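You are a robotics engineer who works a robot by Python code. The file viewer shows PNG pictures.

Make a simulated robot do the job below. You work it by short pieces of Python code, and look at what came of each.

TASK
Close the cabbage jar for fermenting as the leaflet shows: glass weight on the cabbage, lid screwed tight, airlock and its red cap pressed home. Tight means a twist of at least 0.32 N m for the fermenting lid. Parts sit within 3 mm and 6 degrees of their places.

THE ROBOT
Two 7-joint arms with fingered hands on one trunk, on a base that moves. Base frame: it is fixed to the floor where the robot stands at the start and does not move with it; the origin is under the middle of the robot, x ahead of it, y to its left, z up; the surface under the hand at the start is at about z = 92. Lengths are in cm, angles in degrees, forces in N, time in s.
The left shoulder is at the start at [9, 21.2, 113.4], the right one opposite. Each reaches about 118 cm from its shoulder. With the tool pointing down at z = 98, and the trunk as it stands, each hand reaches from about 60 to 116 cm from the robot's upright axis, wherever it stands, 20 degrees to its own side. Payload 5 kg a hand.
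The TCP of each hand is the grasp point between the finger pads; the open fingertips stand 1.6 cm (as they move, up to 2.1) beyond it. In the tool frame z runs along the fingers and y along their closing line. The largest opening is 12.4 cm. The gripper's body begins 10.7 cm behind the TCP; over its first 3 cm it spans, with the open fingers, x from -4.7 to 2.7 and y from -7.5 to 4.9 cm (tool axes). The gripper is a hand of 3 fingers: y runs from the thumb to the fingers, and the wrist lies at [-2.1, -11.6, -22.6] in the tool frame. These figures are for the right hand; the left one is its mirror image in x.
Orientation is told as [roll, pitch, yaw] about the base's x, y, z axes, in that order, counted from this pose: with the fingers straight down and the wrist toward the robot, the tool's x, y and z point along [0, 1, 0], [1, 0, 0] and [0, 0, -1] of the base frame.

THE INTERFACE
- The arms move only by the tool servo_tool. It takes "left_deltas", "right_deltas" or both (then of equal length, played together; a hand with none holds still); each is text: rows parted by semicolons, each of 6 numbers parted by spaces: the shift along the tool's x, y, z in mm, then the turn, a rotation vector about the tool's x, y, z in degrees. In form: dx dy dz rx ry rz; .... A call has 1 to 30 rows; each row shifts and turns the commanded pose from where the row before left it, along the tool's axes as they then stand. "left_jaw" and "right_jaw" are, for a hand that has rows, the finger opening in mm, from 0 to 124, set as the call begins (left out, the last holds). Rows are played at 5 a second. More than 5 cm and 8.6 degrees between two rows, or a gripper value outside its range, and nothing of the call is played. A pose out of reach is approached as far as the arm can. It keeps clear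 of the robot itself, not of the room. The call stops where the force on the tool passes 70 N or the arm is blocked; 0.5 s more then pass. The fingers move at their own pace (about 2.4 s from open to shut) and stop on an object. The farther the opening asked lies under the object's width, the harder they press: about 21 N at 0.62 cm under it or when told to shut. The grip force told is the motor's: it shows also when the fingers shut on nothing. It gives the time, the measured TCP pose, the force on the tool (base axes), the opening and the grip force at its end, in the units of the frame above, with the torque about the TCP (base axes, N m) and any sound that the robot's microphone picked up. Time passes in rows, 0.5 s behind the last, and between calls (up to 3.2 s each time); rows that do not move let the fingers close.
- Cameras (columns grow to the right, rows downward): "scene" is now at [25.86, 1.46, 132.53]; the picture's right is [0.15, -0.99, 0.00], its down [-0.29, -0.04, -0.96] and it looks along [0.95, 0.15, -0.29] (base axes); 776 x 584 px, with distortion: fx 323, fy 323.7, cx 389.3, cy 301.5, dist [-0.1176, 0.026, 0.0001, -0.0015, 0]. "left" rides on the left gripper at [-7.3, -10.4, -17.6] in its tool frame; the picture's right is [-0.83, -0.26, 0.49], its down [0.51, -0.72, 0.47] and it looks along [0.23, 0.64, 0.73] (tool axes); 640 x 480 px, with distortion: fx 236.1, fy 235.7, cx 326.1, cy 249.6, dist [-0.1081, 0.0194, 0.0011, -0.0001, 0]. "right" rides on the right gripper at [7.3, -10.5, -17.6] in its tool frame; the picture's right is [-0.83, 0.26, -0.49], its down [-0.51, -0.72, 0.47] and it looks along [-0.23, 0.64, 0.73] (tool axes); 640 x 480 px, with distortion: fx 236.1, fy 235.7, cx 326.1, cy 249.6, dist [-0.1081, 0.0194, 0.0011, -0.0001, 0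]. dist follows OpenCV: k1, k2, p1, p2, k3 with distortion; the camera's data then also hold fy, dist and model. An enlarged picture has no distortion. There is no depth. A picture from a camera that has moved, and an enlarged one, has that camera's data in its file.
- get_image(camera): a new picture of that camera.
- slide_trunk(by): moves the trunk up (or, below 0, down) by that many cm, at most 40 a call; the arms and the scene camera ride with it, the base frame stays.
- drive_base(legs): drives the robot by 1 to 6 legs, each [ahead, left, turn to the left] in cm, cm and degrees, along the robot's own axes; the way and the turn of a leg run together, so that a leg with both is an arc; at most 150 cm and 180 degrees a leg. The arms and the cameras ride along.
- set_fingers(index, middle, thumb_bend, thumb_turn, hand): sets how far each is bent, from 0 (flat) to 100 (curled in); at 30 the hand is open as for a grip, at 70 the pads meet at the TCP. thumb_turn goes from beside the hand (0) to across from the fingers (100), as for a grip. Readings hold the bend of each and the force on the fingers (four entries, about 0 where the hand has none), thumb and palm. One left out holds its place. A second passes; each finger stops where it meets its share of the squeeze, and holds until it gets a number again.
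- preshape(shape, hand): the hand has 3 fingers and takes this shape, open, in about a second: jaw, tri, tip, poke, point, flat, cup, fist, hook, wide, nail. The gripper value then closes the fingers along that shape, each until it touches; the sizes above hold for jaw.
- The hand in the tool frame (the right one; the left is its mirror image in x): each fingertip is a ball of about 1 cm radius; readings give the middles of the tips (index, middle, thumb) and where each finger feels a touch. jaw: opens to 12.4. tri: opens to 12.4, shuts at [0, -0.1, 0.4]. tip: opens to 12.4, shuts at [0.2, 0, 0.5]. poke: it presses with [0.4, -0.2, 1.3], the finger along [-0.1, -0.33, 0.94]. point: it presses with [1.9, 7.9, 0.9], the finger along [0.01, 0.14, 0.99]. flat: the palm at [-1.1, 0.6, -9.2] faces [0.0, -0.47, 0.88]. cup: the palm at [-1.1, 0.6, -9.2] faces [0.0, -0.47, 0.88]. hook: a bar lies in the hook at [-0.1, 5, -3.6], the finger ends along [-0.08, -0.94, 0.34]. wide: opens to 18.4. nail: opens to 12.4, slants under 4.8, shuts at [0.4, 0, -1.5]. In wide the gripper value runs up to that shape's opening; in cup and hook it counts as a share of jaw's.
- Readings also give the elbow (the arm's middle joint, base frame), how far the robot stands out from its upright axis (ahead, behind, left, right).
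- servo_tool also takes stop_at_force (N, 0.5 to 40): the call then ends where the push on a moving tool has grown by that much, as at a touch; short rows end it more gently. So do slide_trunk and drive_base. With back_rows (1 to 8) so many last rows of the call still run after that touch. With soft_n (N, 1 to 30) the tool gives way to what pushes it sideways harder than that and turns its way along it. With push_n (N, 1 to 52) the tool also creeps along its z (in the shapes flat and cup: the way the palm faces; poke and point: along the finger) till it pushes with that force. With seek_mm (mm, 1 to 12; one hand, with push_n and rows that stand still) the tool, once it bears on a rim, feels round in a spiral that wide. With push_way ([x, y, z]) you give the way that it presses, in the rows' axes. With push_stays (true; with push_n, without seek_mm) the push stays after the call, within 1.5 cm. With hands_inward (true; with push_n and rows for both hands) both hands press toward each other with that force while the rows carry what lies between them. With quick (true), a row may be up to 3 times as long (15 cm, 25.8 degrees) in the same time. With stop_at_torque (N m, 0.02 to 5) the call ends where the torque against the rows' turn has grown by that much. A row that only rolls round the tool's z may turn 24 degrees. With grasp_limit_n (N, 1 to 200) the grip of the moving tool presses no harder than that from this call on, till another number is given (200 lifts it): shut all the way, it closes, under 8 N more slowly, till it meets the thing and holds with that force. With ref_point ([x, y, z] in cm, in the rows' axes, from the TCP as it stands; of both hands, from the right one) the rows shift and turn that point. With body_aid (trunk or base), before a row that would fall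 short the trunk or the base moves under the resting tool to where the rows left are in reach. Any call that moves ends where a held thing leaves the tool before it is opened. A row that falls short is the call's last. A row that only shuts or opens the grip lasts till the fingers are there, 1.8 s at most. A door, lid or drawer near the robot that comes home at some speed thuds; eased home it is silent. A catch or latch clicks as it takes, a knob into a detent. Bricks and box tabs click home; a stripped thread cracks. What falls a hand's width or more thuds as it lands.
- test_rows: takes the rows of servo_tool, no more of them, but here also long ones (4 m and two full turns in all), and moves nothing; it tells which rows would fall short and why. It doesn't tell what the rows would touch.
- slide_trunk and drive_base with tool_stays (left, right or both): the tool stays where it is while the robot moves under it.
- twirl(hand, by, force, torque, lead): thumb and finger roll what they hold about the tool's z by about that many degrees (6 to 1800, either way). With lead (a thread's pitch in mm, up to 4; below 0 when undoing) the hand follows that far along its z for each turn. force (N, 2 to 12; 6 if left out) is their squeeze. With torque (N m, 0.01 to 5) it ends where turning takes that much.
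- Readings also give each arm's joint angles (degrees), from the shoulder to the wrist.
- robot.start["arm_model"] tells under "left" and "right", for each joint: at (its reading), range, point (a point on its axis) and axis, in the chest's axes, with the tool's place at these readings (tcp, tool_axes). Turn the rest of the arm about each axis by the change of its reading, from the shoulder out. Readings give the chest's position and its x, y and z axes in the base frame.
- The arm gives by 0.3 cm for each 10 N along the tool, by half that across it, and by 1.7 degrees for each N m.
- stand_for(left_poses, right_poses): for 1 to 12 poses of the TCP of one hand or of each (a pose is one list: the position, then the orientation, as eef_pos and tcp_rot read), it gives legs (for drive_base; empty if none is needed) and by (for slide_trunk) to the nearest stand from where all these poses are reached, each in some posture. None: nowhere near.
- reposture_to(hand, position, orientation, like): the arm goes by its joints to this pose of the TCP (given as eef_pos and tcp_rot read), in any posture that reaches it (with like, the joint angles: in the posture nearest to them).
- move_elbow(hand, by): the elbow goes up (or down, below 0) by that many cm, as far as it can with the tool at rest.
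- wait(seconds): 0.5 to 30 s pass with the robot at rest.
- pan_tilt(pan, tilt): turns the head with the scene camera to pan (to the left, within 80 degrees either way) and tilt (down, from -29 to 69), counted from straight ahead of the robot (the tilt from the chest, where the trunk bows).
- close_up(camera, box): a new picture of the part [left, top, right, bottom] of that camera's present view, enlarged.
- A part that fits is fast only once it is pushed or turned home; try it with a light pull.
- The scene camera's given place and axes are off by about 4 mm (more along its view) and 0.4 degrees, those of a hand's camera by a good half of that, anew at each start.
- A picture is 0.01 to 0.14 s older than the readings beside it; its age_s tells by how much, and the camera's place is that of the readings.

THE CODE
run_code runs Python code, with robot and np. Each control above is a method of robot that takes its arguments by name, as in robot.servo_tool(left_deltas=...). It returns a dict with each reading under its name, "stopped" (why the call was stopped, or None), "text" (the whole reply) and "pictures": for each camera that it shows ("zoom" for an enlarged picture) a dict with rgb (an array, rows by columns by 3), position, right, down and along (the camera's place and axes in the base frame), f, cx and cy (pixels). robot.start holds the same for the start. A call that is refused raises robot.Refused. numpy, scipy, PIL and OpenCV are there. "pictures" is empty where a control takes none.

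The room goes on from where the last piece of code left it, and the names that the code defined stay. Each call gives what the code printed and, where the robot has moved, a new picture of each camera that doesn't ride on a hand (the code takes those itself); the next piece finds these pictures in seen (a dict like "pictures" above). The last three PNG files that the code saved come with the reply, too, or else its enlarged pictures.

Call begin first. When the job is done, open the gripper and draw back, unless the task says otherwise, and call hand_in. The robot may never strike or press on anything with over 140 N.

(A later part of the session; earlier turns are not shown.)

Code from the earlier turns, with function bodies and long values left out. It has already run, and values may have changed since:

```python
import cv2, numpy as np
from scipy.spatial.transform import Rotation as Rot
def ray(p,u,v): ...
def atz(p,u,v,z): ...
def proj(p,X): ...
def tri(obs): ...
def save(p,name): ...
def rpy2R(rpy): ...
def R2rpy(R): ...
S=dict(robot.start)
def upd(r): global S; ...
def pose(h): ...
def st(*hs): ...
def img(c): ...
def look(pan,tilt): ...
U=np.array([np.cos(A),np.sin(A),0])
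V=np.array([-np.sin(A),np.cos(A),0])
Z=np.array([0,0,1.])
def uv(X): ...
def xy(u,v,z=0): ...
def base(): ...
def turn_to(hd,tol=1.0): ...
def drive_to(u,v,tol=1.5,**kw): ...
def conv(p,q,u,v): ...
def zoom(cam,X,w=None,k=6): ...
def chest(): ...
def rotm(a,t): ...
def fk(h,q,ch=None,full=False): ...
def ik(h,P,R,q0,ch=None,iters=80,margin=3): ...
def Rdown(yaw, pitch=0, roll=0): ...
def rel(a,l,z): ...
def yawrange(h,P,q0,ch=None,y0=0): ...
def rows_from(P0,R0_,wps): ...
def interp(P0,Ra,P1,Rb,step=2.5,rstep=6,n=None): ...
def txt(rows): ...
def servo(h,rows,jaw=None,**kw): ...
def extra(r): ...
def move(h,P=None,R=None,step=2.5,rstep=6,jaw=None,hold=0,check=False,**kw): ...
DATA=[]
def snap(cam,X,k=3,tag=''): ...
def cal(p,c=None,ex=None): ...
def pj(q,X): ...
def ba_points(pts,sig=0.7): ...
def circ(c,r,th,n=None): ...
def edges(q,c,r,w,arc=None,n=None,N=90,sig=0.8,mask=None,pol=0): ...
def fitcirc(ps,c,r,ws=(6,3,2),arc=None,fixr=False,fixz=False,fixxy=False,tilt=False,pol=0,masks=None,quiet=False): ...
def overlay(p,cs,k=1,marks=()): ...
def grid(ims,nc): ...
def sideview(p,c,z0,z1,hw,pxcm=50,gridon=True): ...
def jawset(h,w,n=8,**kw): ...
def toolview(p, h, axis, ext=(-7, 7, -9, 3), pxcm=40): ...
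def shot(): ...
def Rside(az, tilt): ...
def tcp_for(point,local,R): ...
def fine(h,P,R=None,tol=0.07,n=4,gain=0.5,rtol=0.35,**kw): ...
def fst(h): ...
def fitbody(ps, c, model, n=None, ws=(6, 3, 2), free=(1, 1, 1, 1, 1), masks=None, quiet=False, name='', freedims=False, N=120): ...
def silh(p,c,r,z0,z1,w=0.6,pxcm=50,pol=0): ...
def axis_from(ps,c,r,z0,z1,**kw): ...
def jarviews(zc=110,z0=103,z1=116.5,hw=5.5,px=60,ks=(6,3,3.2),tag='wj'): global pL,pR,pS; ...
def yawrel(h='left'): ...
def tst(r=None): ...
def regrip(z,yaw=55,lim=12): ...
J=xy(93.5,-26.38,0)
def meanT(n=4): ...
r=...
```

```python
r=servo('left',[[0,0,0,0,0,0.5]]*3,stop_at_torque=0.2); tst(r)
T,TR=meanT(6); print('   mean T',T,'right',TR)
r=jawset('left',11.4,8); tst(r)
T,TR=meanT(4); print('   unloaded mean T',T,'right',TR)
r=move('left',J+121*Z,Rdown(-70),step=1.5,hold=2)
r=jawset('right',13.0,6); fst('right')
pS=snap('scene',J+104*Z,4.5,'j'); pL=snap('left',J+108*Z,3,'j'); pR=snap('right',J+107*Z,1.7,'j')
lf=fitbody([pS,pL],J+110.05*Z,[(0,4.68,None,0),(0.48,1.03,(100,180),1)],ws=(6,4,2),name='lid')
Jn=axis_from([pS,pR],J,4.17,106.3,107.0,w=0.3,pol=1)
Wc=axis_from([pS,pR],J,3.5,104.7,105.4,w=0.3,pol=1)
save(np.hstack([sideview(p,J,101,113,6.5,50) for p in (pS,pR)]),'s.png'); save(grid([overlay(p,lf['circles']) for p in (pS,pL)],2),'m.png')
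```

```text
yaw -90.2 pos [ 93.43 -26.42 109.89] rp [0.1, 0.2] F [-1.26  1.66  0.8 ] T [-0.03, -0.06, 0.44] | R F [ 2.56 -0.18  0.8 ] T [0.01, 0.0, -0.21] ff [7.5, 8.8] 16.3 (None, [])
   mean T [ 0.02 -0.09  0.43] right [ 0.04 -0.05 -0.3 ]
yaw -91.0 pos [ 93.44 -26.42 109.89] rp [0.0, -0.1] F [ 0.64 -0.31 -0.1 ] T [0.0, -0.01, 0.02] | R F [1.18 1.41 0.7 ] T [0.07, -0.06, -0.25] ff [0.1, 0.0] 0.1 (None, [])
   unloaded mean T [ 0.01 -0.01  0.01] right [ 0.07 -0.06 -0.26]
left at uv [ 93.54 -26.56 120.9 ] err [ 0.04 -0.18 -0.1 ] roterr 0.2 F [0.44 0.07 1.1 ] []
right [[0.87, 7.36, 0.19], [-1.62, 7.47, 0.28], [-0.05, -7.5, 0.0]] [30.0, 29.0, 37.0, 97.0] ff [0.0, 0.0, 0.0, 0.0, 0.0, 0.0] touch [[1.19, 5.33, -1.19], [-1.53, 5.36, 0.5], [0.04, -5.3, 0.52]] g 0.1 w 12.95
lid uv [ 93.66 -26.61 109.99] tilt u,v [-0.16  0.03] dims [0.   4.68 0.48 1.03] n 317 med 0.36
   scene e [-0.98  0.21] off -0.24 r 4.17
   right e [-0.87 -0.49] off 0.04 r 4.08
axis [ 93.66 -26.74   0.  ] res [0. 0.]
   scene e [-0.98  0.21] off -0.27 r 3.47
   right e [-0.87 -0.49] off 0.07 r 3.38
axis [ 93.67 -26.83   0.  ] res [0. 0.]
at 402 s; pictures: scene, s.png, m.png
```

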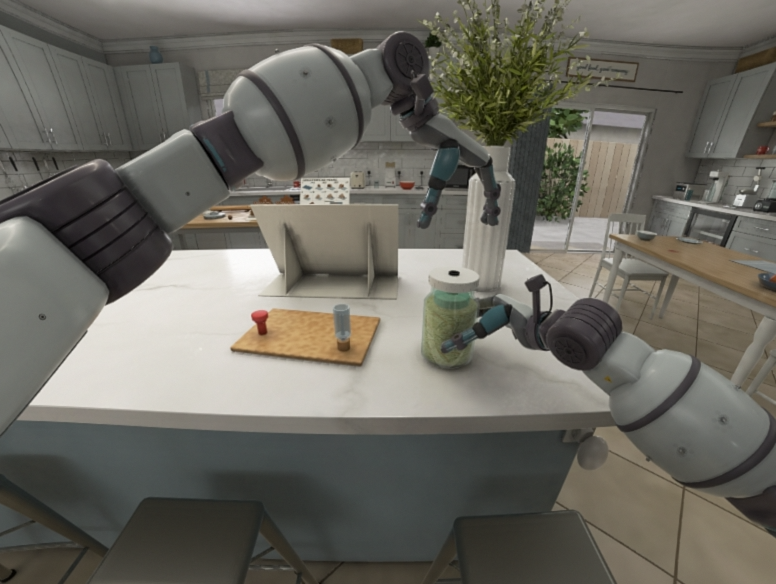

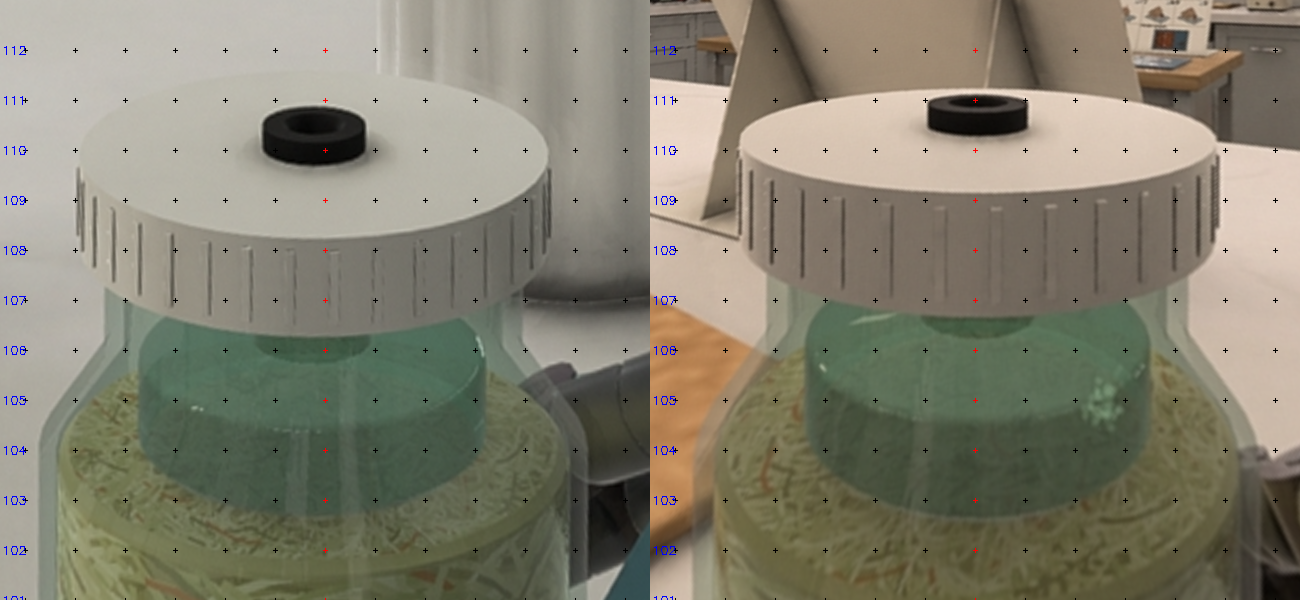

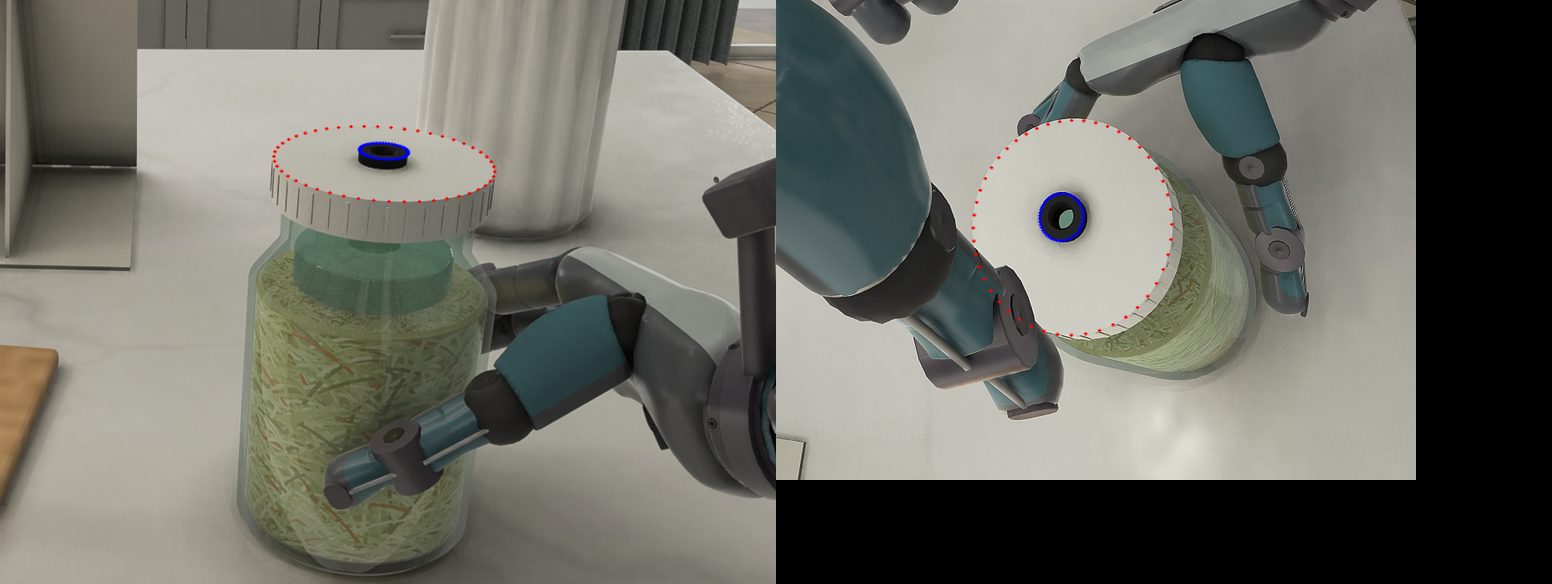

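```python
print([k for k in S.keys()])
for k in S:
    if 'sound' in k or 'hear' in k or 'mic' in k: print(k,S[k])
sc=[d for d in DATA if d['cam']=='scene' and d['tag'] in('lj','j')]
def unwrap(p,c,r,z0,z1,pxdeg=5,pxcm=40):
    q=cal(p); d=q['position']-c; t0=np.arctan2(d@V,d@U)
    th=t0+np.radians(np.arange(-60,60,1/pxdeg)); zs=np.arange(z1,z0,-1/pxcm); T,Zz=np.meshgrid(th,zs)
    P=np.array([c[0],c[1],0])+r*(np.cos(T).reshape(-1,1)*U+np.sin(T).reshape(-1,1)*V)+Zz.reshape(-1,1)*Z
    a=pj(q,P).reshape(T.shape+(2,)).astype(np.float32); return cv2.remap(q['rgb'],a[...,0],a[...,1],cv2.INTER_CUBIC)
cs=[xy(93.34,-26.43),xy(93.62,-26.55),xy(93.64,-26.58),xy(93.66,-26.61)]
save(np.vstack([unwrap(p,c,5.1,100.5,104.3) for p,c in zip([DATA[2]]+sc[-3:],[xy(93.22,-26.25)]+cs[1:])]),'m.png')
```

```text
['stopped', 'text', 'time', 'left_eef_pos', 'left_tcp_rot', 'left_wrist_force', 'left_ft_torque', 'left_gripper_width', 'left_grip_force', 'left_shape', 'left_bend', 'left_finger forces', 'left_fingertips', 'left_joint angles', 'left_elbow', 'right_eef_pos', 'right_tcp_rot', 'right_wrist_force', 'right_ft_torque', 'right_gripper_width', 'right_grip_force', 'right_shape', 'right_bend', 'right_finger forces', 'right_fingertips', 'right_joint angles', 'right_elbow', 'trunk travel left (down, up)', 'robot x, y, heading', 'stands out', 'chest position', 'chest axes', 'head pan, tilt', 'pictures', 'arm_model', "left joints allow a turn about the tool's z of", 'left_mean force', 'right_mean force', "right joints allow a turn about the tool's z of", 'left_touch', 'stopped in row 6 (left hand)', 'right_touch', 'stopped in row 13 (left hand)', 'stopped in row 14 (left hand)', 'stopped in row 11 (left hand)']
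at 402 s; pictures: m.png
```

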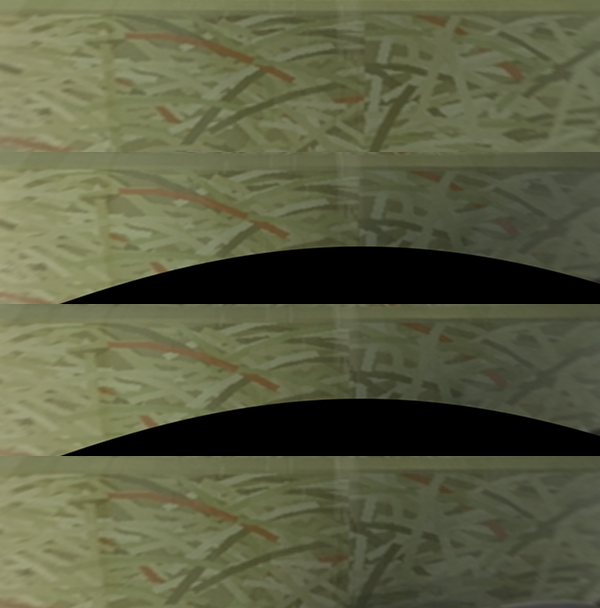

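```python
J=xy(93.66,-26.63,0)
def extra(r):
    skip=('time','left_','right_','trunk travel','robot x','stands out','chest ','head pan','left joints allow','right joints allow','at ')
    return [l for l in r['text'].split('\n') if not l.startswith(skip)]
r=move('left',J+113*Z,Rdown(-55),step=1.5,hold=1)
r=move('left',J+109.85*Z,Rdown(-55),step=0.5,hold=2,stop_at_force=5)
r=jawset('right',0,10,grasp_limit_n=6); r=jawset('right',0,5,grasp_limit_n=20); fst('right')
r=jawset('left',0,10,grasp_limit_n=6); r=jawset('left',0,5,grasp_limit_n=20); fst('left'); tst(r)
strips=[]
def strip():
    p=zoom('scene',J+106*Z,k=6); p['cam']='scene'
    return unwrap(p,J,4.72,108.3,109.9,pxdeg=8,pxcm=25),unwrap(p,J,5.1,102.2,103.9,pxdeg=8,pxcm=25)
def shift(a,b,m=24):
    a=cv2.cvtColor(a,cv2.COLOR_RGB2GRAY).astype(np.float32); b=cv2.cvtColor(b,cv2.COLOR_RGB2GRAY).astype(np.float32)
    a-=cv2.GaussianBlur(a,(0,0),10); b-=cv2.GaussianBlur(b,(0,0),10)
    c=cv2.matchTemplate(b[:,330-m:760+m],a[:,330:760],cv2.TM_CCOEFF_NORMED)[0]; return (np.argmax(c)-m)/8.
strips.append(strip()); lidrot=jarrot=0
for i in range(10):
    r=servo('left',[[0,0,0,0,0,0.5]]*3,stop_at_torque=0.35)
    T,TR=meanT(3); strips.append(strip())
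    lidrot+=shift(strips[-2][0],strips[-1][0]); jarrot+=shift(strips[-2][1],strips[-1][1])
    print('yaw %.1f Tz %.3f right %.3f lid %.1f jar %.1f'%(yawrel(),T[2],TR[2],lidrot,jarrot),r['stopped'],extra(r))
    if r['stopped'] or T[2]>0.5: break
save(np.vstack([np.hstack(s) for s in strips]),'m.png')
```

```text
left at uv [ 93.74 -26.45 112.98] err [ 0.08  0.18 -0.02] roterr 0.1 F [-0.48  0.47  0.2 ] []
left at uv [ 93.74 -26.77 110.01] err [ 0.08 -0.14  0.16] roterr 0.1 F [-0.54 -0.04 -0.4 ] []
right [[0.85, 6.14, 0.4], [-1.49, 5.95, 0.44], [-0.01, -6.07, 0.36]] [37.0, 38.0, 36.0, 98.0] ff [13.6, 6.0, 0.0, 0.1, 16.6, 0.0] touch [[0.9, 5.42, 0.54], [-1.42, 5.26, 0.59], [0.02, -5.5, 0.49]] g 19.9 w 10.34
left [[-1.25, 5.32, 0.54], [1.19, 5.06, 0.56], [0.06, -5.36, 0.48]] [42.0, 43.0, 42.0, 99.0] ff [10.0, 9.6, 0.0, 0.0, 19.9, 0.0] touch [[-1.2, 4.56, 0.48], [0.9, 4.51, 0.54], [-0.01, -4.65, 0.41]] g 20.0 w 8.59
yaw -55.0 pos [ 93.62 -26.68 109.77] rp [0.1, 0.2] F [0.66 0.1  0.3 ] T [0.06, -0.03, 0.11] | R F [-1.55 -1.92  0.7 ] T [0.01, 0.03, 0.06] ff [10.0, 9.6] 19.9 (None, [])
yaw -55.9 Tz 0.150 right -0.143 lid -1.0 jar -0.8 None []
yaw -57.1 Tz 0.443 right -0.250 lid -1.4 jar -1.0 None []
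yaw -58.5 Tz 0.513 right -0.353 lid -2.8 jar -1.4 None []
Traceback (most recent call last):
  File "code63", line 25, in <module>
    save(np.vstack([np.hstack(s) for s in strips]),'m.png')
                    ~~~~~~~~~^^^
ValueError: all the input array dimensions except for the concatenation axis must match exactly, but along dimension 0, the array at index 0 has size 41 and the array at index 1 has size 43
at 424 s; pictures: scene, 497_zoom.png, 503_zoom.png, 509_zoom.png
```

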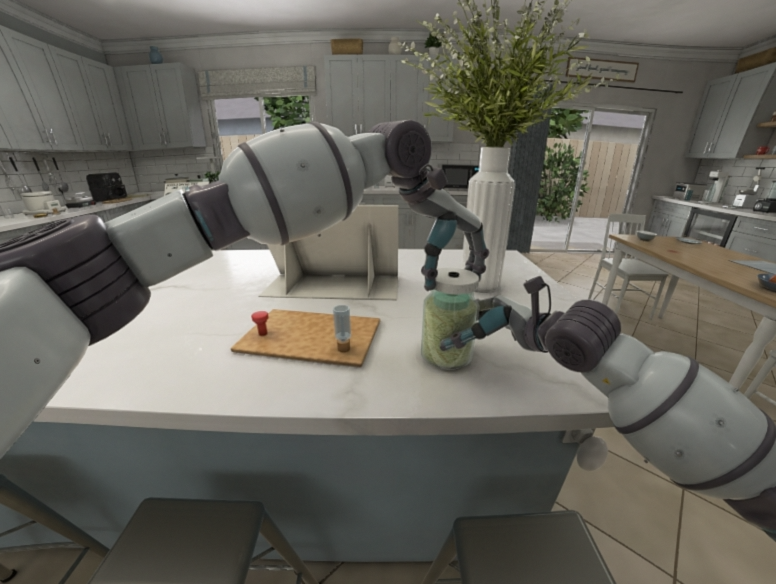

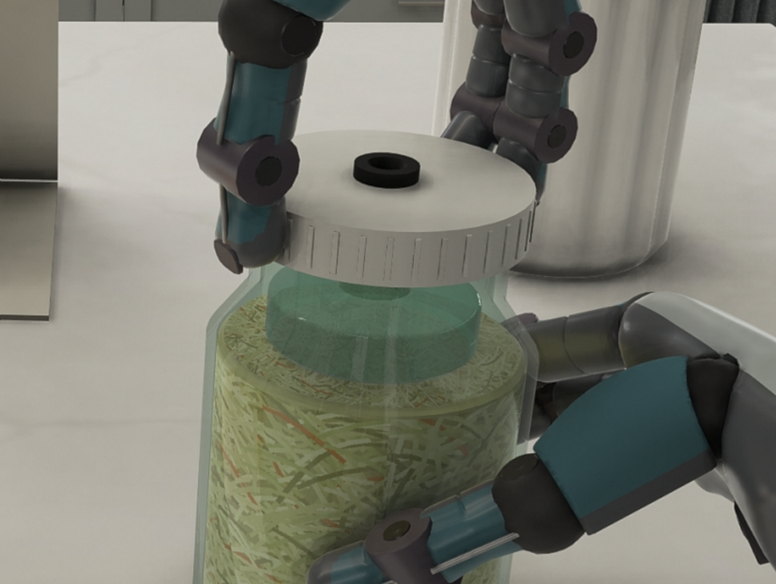

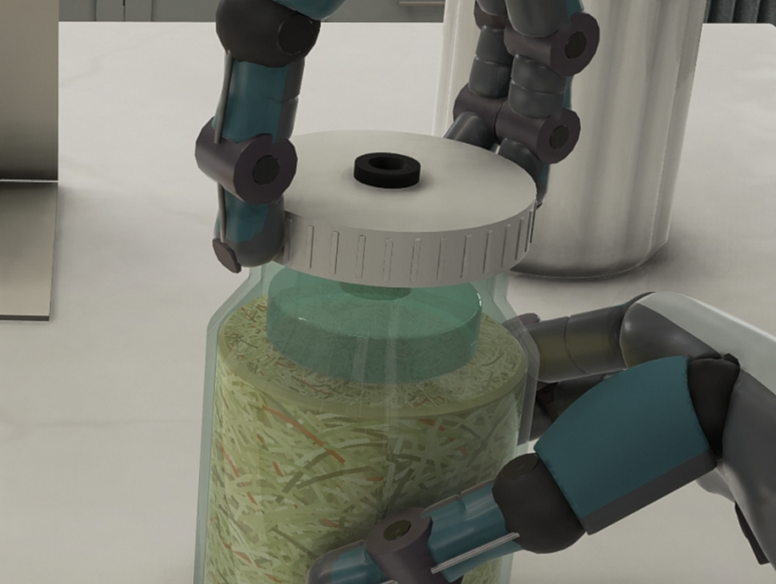

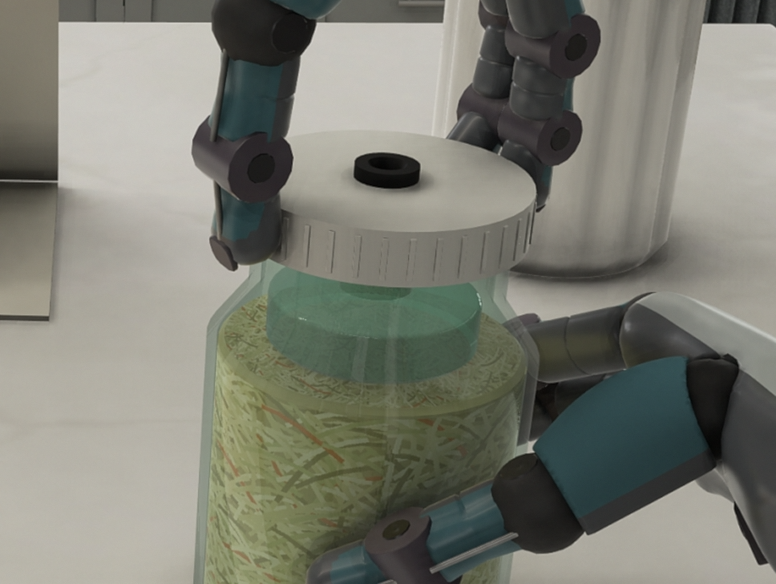

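```python
r=jawset('left',11.4,8); tst(r)
r=move('left',J+120*Z,Rdown(-55),step=1.5)
r=jawset('right',13.0,6); fst('right')
AL=xy(115.6,-27.32,0)
RA=Rdown(-90)
r=move('left',AL+114*Z,RA,step=2,hold=2,jaw=70); fst('left')
pS=snap('scene',AL+98*Z,6,'a'); pL=snap('left',AL+99*Z,4,'a'); pR=snap('right',AL+98*Z,4,'a')
print('top'); At=axis_from([pS,pL,DATA[3],DATA[4],DATA[5],DATA[12]],AL,1.68,101.0,102.3,w=0.18)
print('bottom'); Ab=axis_from([pS,pL,DATA[3],DATA[4],DATA[5],DATA[12]],AL,1.68,96.8,98,w=0.18)
save(np.hstack([sideview(p,AL,92,105,3.5,60) for p in (pS,pR,pL,DATA[12])]),'s.png')
```

```text
yaw -59.3 pos [ 93.73 -26.64 110.01] rp [-0.2, 0.0] F [-0.13  0.57  0.7 ] T [-0.03, -0.01, -0.01] | R F [-1.38 -1.03  0.4 ] T [0.04, -0.01, -0.3] ff [0.1, 0.0] 0.0 (None, [])
left at uv [ 93.62 -26.67 119.86] err [-0.04 -0.04 -0.14] roterr 0.2 F [0.44 0.39 0.2 ] []
right [[0.81, 7.54, 0.22], [-1.52, 7.45, 0.36], [0.02, -7.59, 0.17]] [29.0, 29.0, 36.0, 97.0] ff [0.1, 0.0, 0.1, 0.0, 0.0, 0.0] touch [[0.95, 5.37, 0.58], [-1.53, 5.24, 0.6], [0.15, -5.5, 0.44]] g 0.0 w 12.98
left at uv [115.6  -27.29 113.91] err [-0.    0.03 -0.09] roterr 0.4 F [0.22 0.35 0.8 ] []
left [[-1.15, 4.56, 0.52], [1.22, 4.38, 0.57], [0.03, -4.54, 0.43]] [47.0, 48.0, 48.0, 100.0] ff [0.0, 0.0, 0.0, 0.0, 0.0, 0.0] touch [[-1.2, 4.61, 0.52], [1.06, 4.44, 0.51], [-0.12, -4.54, 0.33]] g 0.0 w 6.98
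top
   scene e [-0.99 -0.16] off 0.01 r 1.68
   left e [-0.59  0.81] off -0.03 r 1.66
   left e [-0.64  0.77] off 0.06 r 1.56
   left e [-0.91 -0.42] off 0.01 r 1.66
   left e [ 0.57 -0.82] off -0.05 r 1.54
   right e [-0.42 -0.91] off 0.04 r 1.66
axis [115.57 -27.32   0.  ] res [-0.02 -0.05  0.04 -0.02 -0.03  0.03]
bottom
   scene e [-0.99 -0.16] off -0.00 r 1.68
   left e [-0.59  0.81] off -0.05 r 1.69
   left e [-0.64  0.77] off -0.09 r 1.69
   left e [-0.91 -0.42] off -0.01 r 1.70
   left e [ 0.57 -0.82] off 0.07 r 1.68
   right e [-0.42 -0.91] off -0.01 r 1.66
axis [115.64 -27.36   0.  ] res [ 0.03  0.01 -0.03  0.01  0.01 -0.03]
at 434 s; pictures: scene, s.png
```

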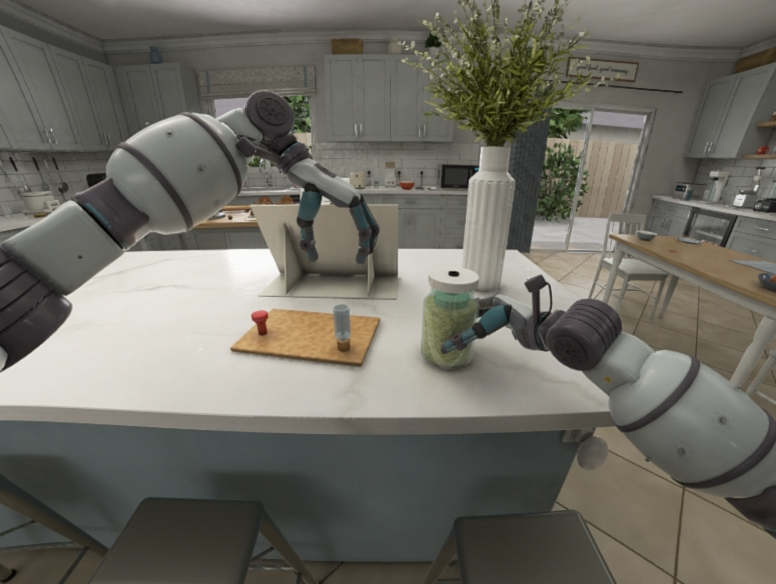

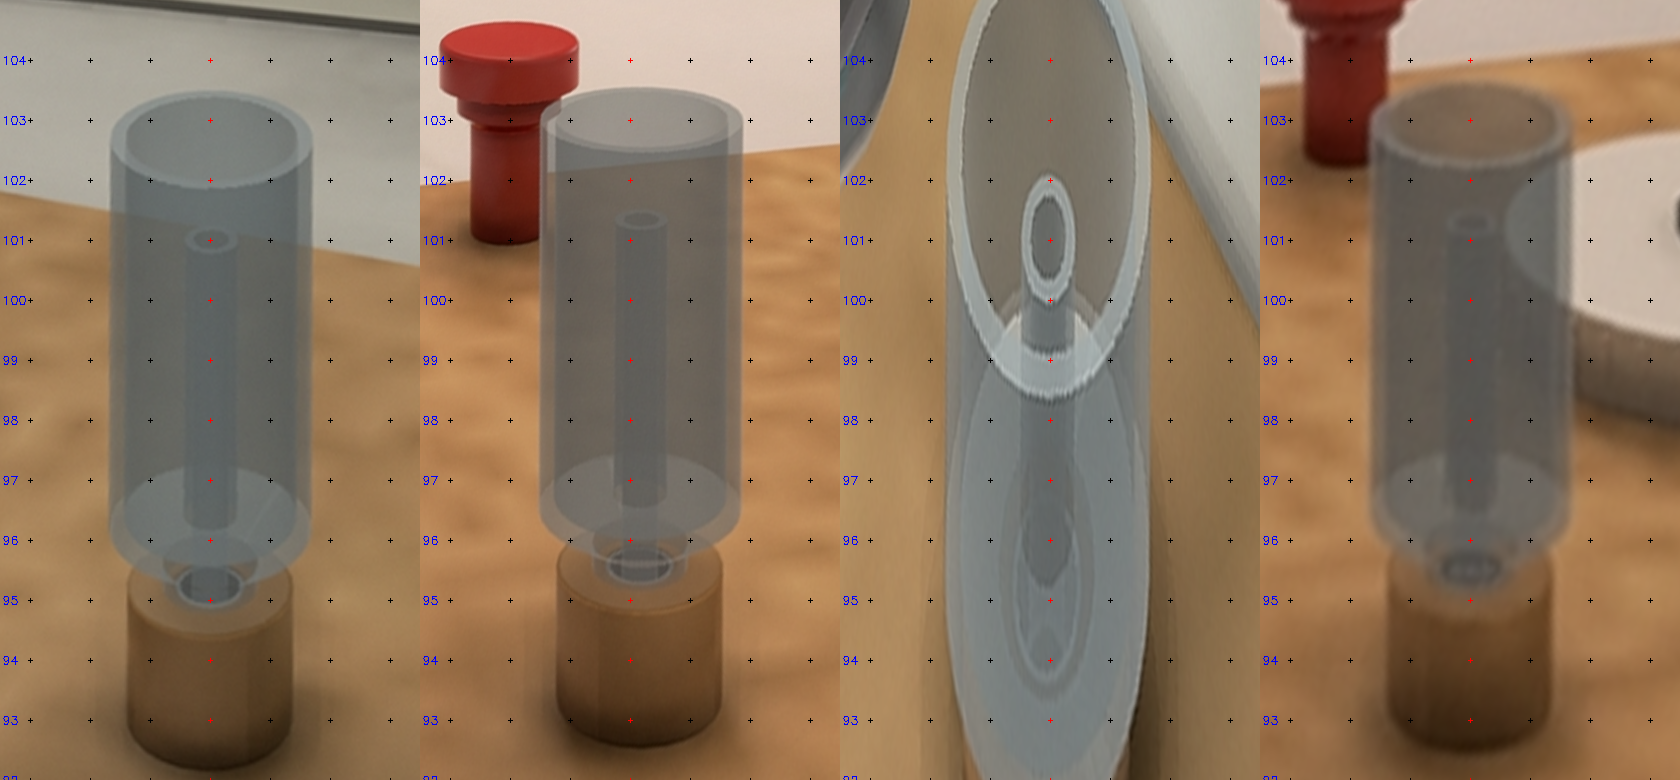

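```python
AL=xy(115.6,-27.34,0)
Pg=tcp_for(AL+99.4*Z,[0.02,0.08,0.5],RA)
r=move('left',Pg+3*Z,RA,step=1.5,jaw=55)
r=move('left',Pg,RA,step=0.6,hold=2,stop_at_force=4); fine('left',Pg,RA,tol=0.1,n=3)
r=jawset('left',0,12,grasp_limit_n=4); fst('left'); print(uv(S['left_mean force']),extra(r))
pS=snap('scene',AL+98*Z,6,'a'); pL=snap('left',AL+98*Z,3,'a'); pR=snap('right',AL+98*Z,4,'a')
save(np.hstack([sideview(p,AL,92,105,4.5,60) for p in (pS,pR,pL)]),'s.png')
```

```text
left at uv [115.77 -27.37 102.9 ] err [ 0.09 -0.05  0.  ] roterr 0.2 F [0.31 0.32 0.6 ] []
left at uv [115.73 -27.34  99.97] err [ 0.05 -0.02  0.07] roterr 0.4 F [-0.58  0.5   0.3 ] []
left fine(2) [115.61 -27.25  99.9 ] err [-0.07  0.07  0.  ] roterr 0.4 F [ 0.09  0.6  -0.3 ]
left [[-1.19, 2.05, 0.54], [1.21, 2.18, 0.51], [0.0, -2.68, 0.35]] [63.0, 62.0, 60.0, 100.0] ff [2.2, 1.4, 0.1, 0.1, 3.2, 0.0] touch [[-0.76, 1.28, 0.51], [0.76, 1.48, 0.5], [0.15, -1.65, 0.36]] g 2.7 w 2.61
[-0.24 -0.01  0.16] []
at 444 s; pictures: scene, s.png
```

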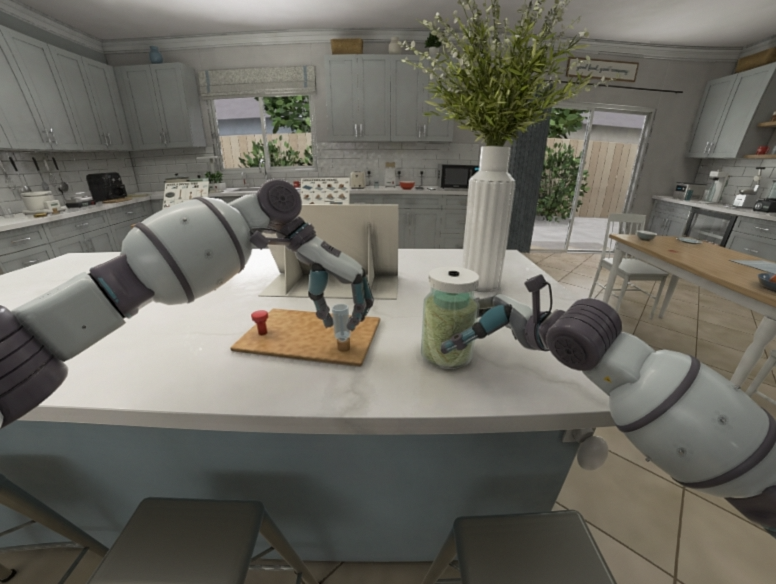

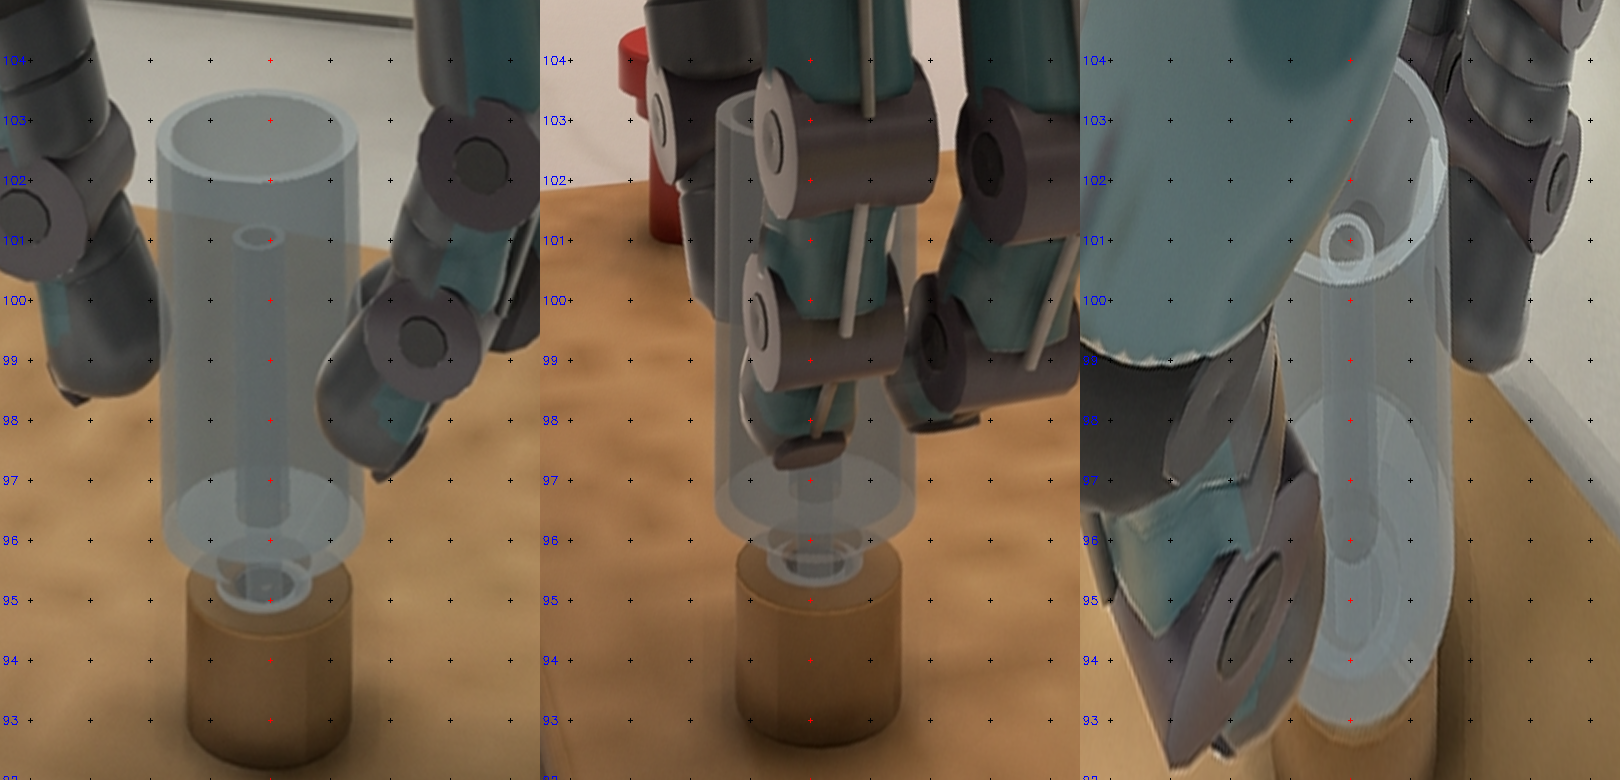

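```python
r=jawset('left',0,6,grasp_limit_n=10); fst('left'); print(uv(S['left_mean force']),extra(r))
r=servo('left',[[0,0,-2,0,0,0]]*20+[[0]*6]*3,stop_at_force=4); print(r['stopped'],extra(r)); fst('left'); print(uv(S['left_eef_pos']),uv(S['left_mean force']))
pS=snap('scene',AL+100*Z,6,'a'); pL=snap('left',AL+101*Z,3,'a'); pR=snap('right',AL+100*Z,4,'a')
save(np.hstack([sideview(p,AL,94,108,4.5,60) for p in (pS,pR,pL)]),'s.png')
```

```text
left [[-1.2, 1.89, 0.54], [1.21, 2.14, 0.48], [0.14, -2.58, 0.33]] [63.0, 63.0, 60.0, 100.0] ff [3.7, 4.1, 0.1, 0.0, 6.8, 0.0] touch [[-0.91, 1.19, 0.47], [0.79, 1.42, 0.52], [0.03, -1.63, 0.24]] g 6.7 w 2.42
[-0.27 -0.24  0.17] []
None []
left [[-1.2, 1.89, 0.54], [1.33, 2.1, 0.41], [0.05, -2.58, 0.41]] [63.0, 63.0, 61.0, 100.0] ff [3.3, 3.5, 0.0, 0.0, 7.2, 0.0] touch [[-0.88, 1.23, 0.52], [0.9, 1.31, 0.45], [0.07, -1.72, 0.25]] g 7.2 w 2.39
[115.67 -27.36 103.89] [-0.16  0.18 -0.46]
at 450 s; pictures: scene, s.png
```

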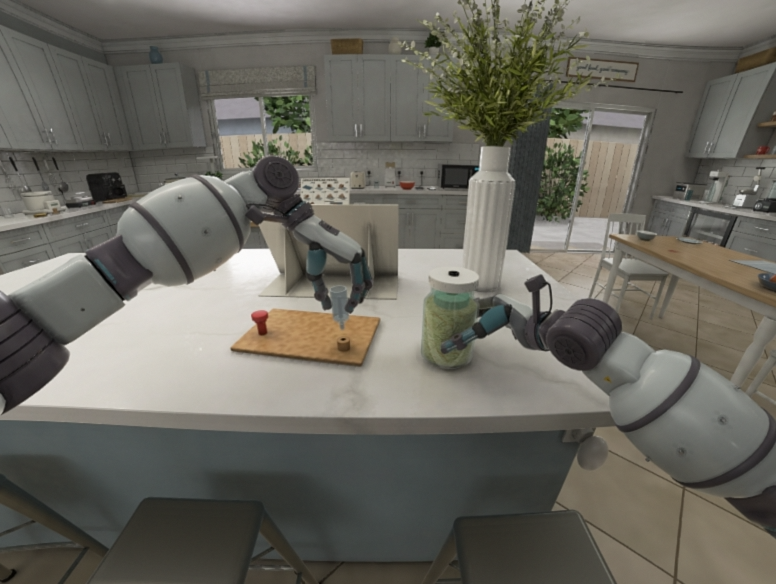

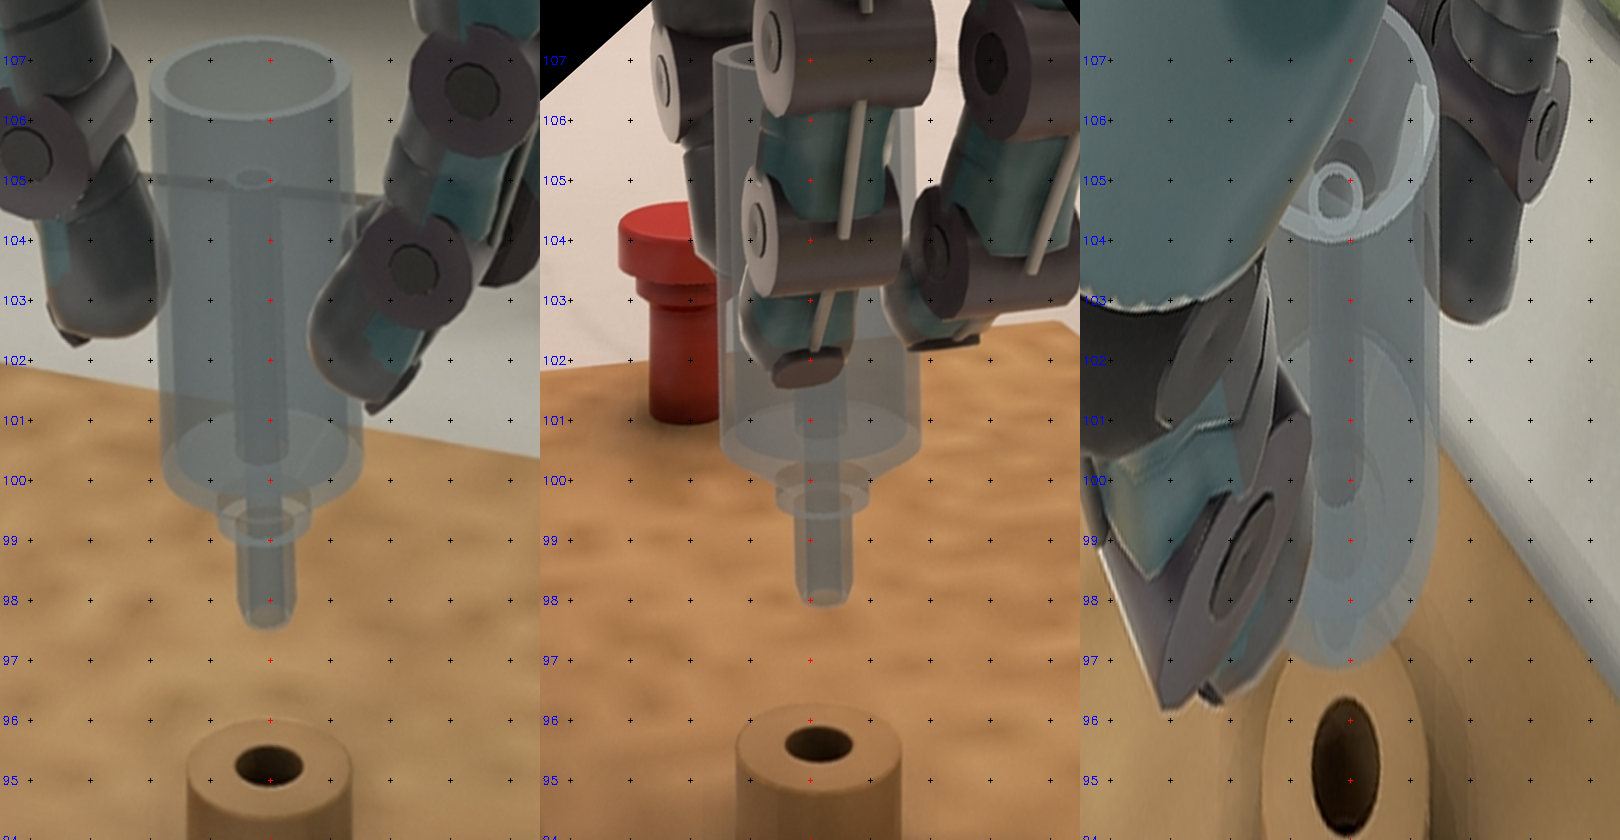

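```python
P,R=pose('left')
tipW=AL+xy(0.05,-0.05,97.7); tipL=R.T@(tipW-P); nW=Z+0.027*U; nL=R.T@(nW/np.linalg.norm(nW)); print(tipL,nL)
def level(R,nL):
    n=R@nL; ax=np.cross(n,Z); return Rot.from_rotvec(ax/np.linalg.norm(ax)*np.arcsin(np.linalg.norm(ax))).as_matrix()@R
RA2=level(Rdown(-100),nL)
r=move('left',np.r_[P[:2],119.5],RA2,step=1.5)
r=move('left',tcp_for(J+113*Z,tipL,RA2),RA2,step=1.5,hold=2)
r=move('left',tcp_for(J+111.1*Z,tipL,RA2),RA2,step=0.5,hold=2,stop_at_force=3); fst('left')
r=jawset('right',0,10,grasp_limit_n=6); r=jawset('right',0,4,grasp_limit_n=12); fst('right')
jarviews(zc=113.5,z0=108,z1=121,hw=4,px=70,ks=(6,3,2.0),tag='aj')
```

```text
[0.07 0.01 6.19] [-0.01 -0.03 -1.  ]
left at uv [115.82 -27.22 119.34] err [ 0.15  0.14 -0.16] roterr 0.4 F [ 0.03  0.1  -0.3 ] []
left at uv [ 93.6  -26.53 119.51] err [0.07 0.04 0.32] roterr 0.2 F [ 0.   -0.32 -0.4 ] []
left at uv [ 93.26 -26.35 117.21] err [-0.27  0.22 -0.08] roterr 0.3 F [-0.28 -0.23  0.  ] []
left [[-1.36, 1.92, 0.55], [1.2, 2.08, 0.51], [0.03, -2.49, 0.28]] [63.0, 63.0, 60.0, 100.0] ff [3.4, 4.3, 0.1, 0.0, 7.5, 0.1] touch [[-0.91, 1.35, 0.53], [0.79, 1.47, 0.61], [0.02, -1.71, 0.38]] g 7.0 w 2.41
right [[0.75, 6.1, 0.47], [-1.52, 6.01, 0.49], [0.06, -6.42, 0.42]] [37.0, 38.0, 34.0, 98.0] ff [7.5, 3.3, 0.1, 0.1, 8.9, 0.0] touch [[0.89, 5.36, 0.63], [-1.51, 5.15, 0.67], [0.16, -5.55, 0.12]] g 12.1 w 10.62
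scene e [-0.98  0.21]; right e [-0.87 -0.49]; left e [-0.46  0.89];
at 464 s; pictures: scene, s.png
```

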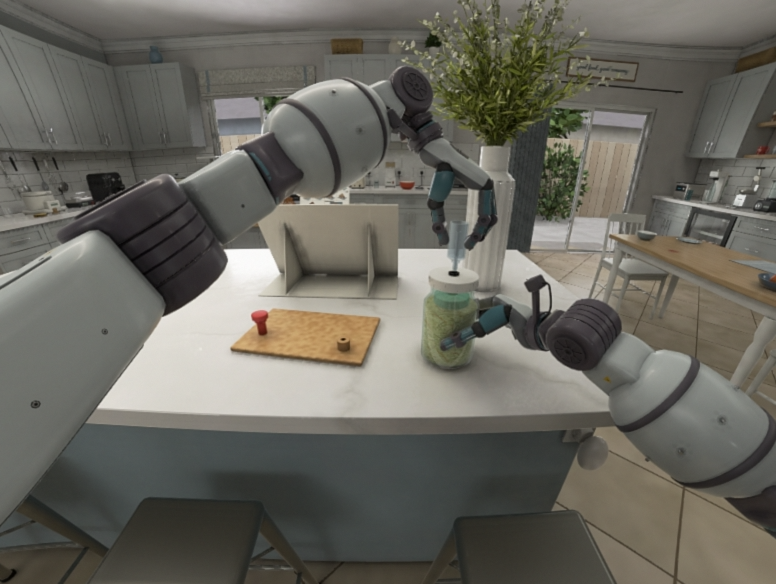

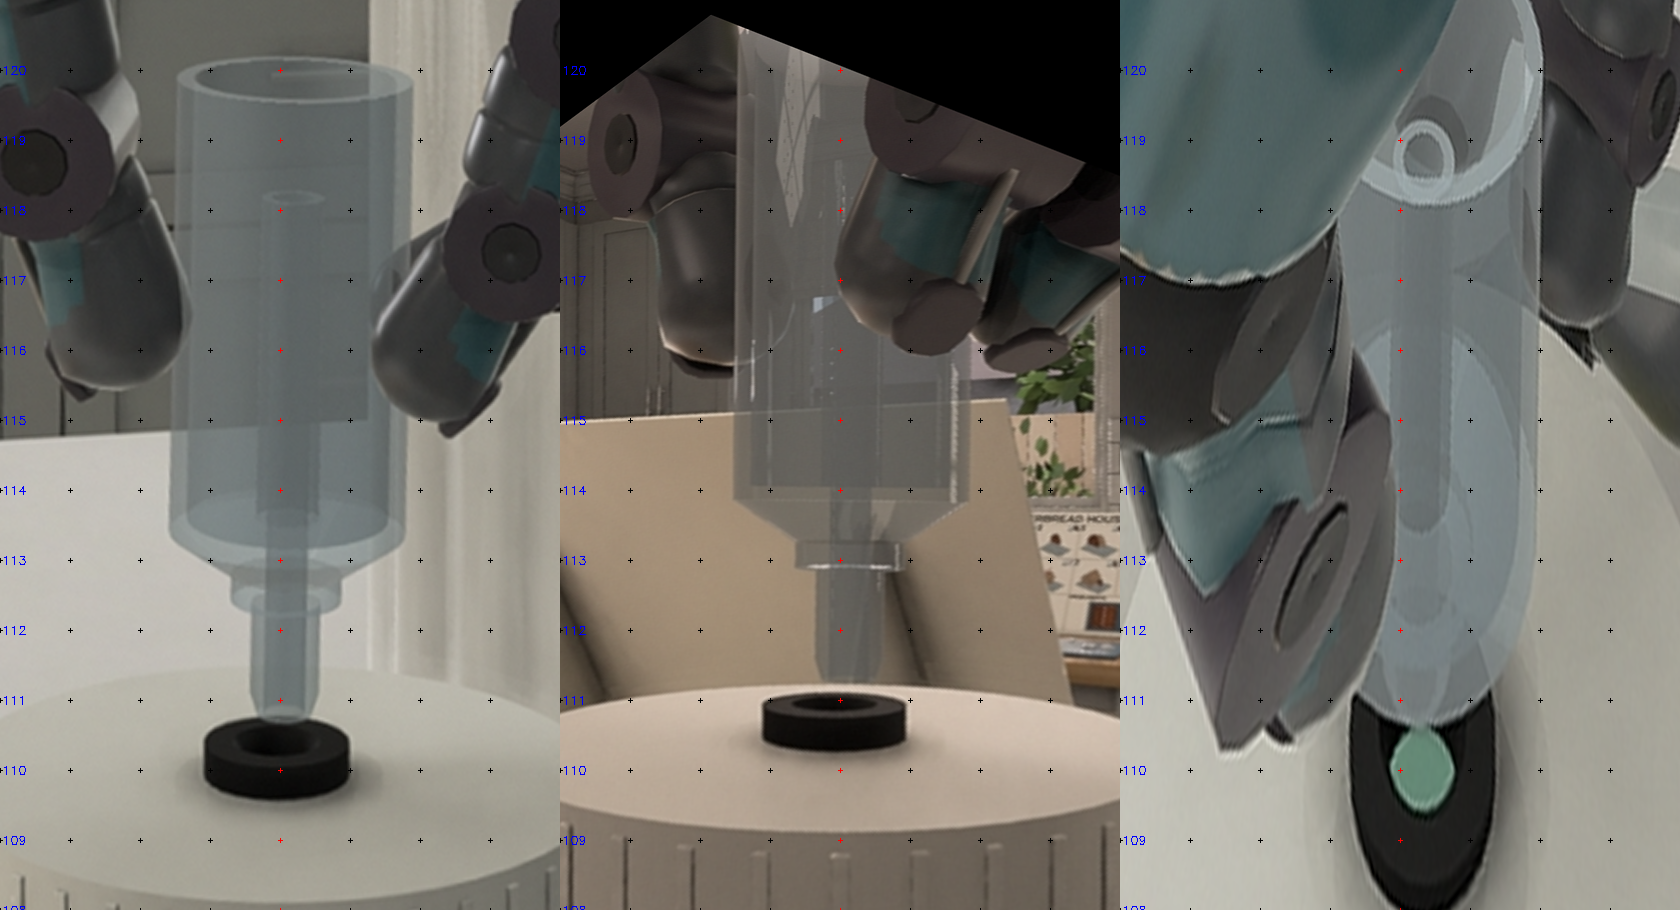

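```python
def stem_off(ztip):
    global pS,pR
    pS=snap('scene',J+112.5*Z,6,'aj'); pR=snap('right',J+112*Z,3.0,'aj'); E=[];b=[]
    for p,dz in ((pS,0),(pR,0.3)):
        e,m,r1=silh(p,J,0.49,ztip+0.5+dz,ztip+1.1+dz,w=0.35,pol=1,pxcm=100)
        e,m2,r2=silh(p,J,1.03,110.05+dz+0.03,110.35+dz+0.05,w=0.35,pol=1,pxcm=100)
        E.append(e[:2]); b.append(m-m2); print('  ',p['cam'],'stem %.2f r %.2f grom %.2f r %.2f'%(m,r1,m2,r2))
    d=np.r_[np.linalg.solve(np.array(E),np.array(b)),0]; print('offset uv',uv(d)); return d
def nudge(h,d,rv=None,n=1,hold=2,**kw):
    P,R=pose(h); row=np.r_[10*R.T@np.array(d,float),np.zeros(3) if rv is None else R.T@rv]/n
    return servo(h,[row]*n+[np.zeros(6)]*hold,**kw)
r=nudge('left',xy(0.1,0.1,-0.1),rv=0.7*V,n=2,ref_point=[float(x) for x in tipL]); print(uv(S['left_eef_pos']),S['left_tcp_rot'])
for i in range(5):
    d=stem_off(pose('left')[0][2]-6.3)
    if np.linalg.norm(d)<0.07: break
    r=nudge('left',-0.55*d); print(uv(S['left_eef_pos']))
jarviews(zc=113.5,z0=108,z1=121,hw=4,px=70,ks=(6,3,2.0),tag='aj')
```

```text
[ 93.55 -26.5  117.22] [-0.6, 1.0, -172.4]
   scene stem -0.05 r 0.50 grom -0.05 r 1.04
   right stem -0.13 r 0.39 grom -0.09 r 1.03
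offset uv [0.02 0.05 0.  ]
scene e [-0.98  0.21]; right e [-0.87 -0.49]; left e [-0.44  0.9 ];
at 465 s; pictures: scene, s.png
```

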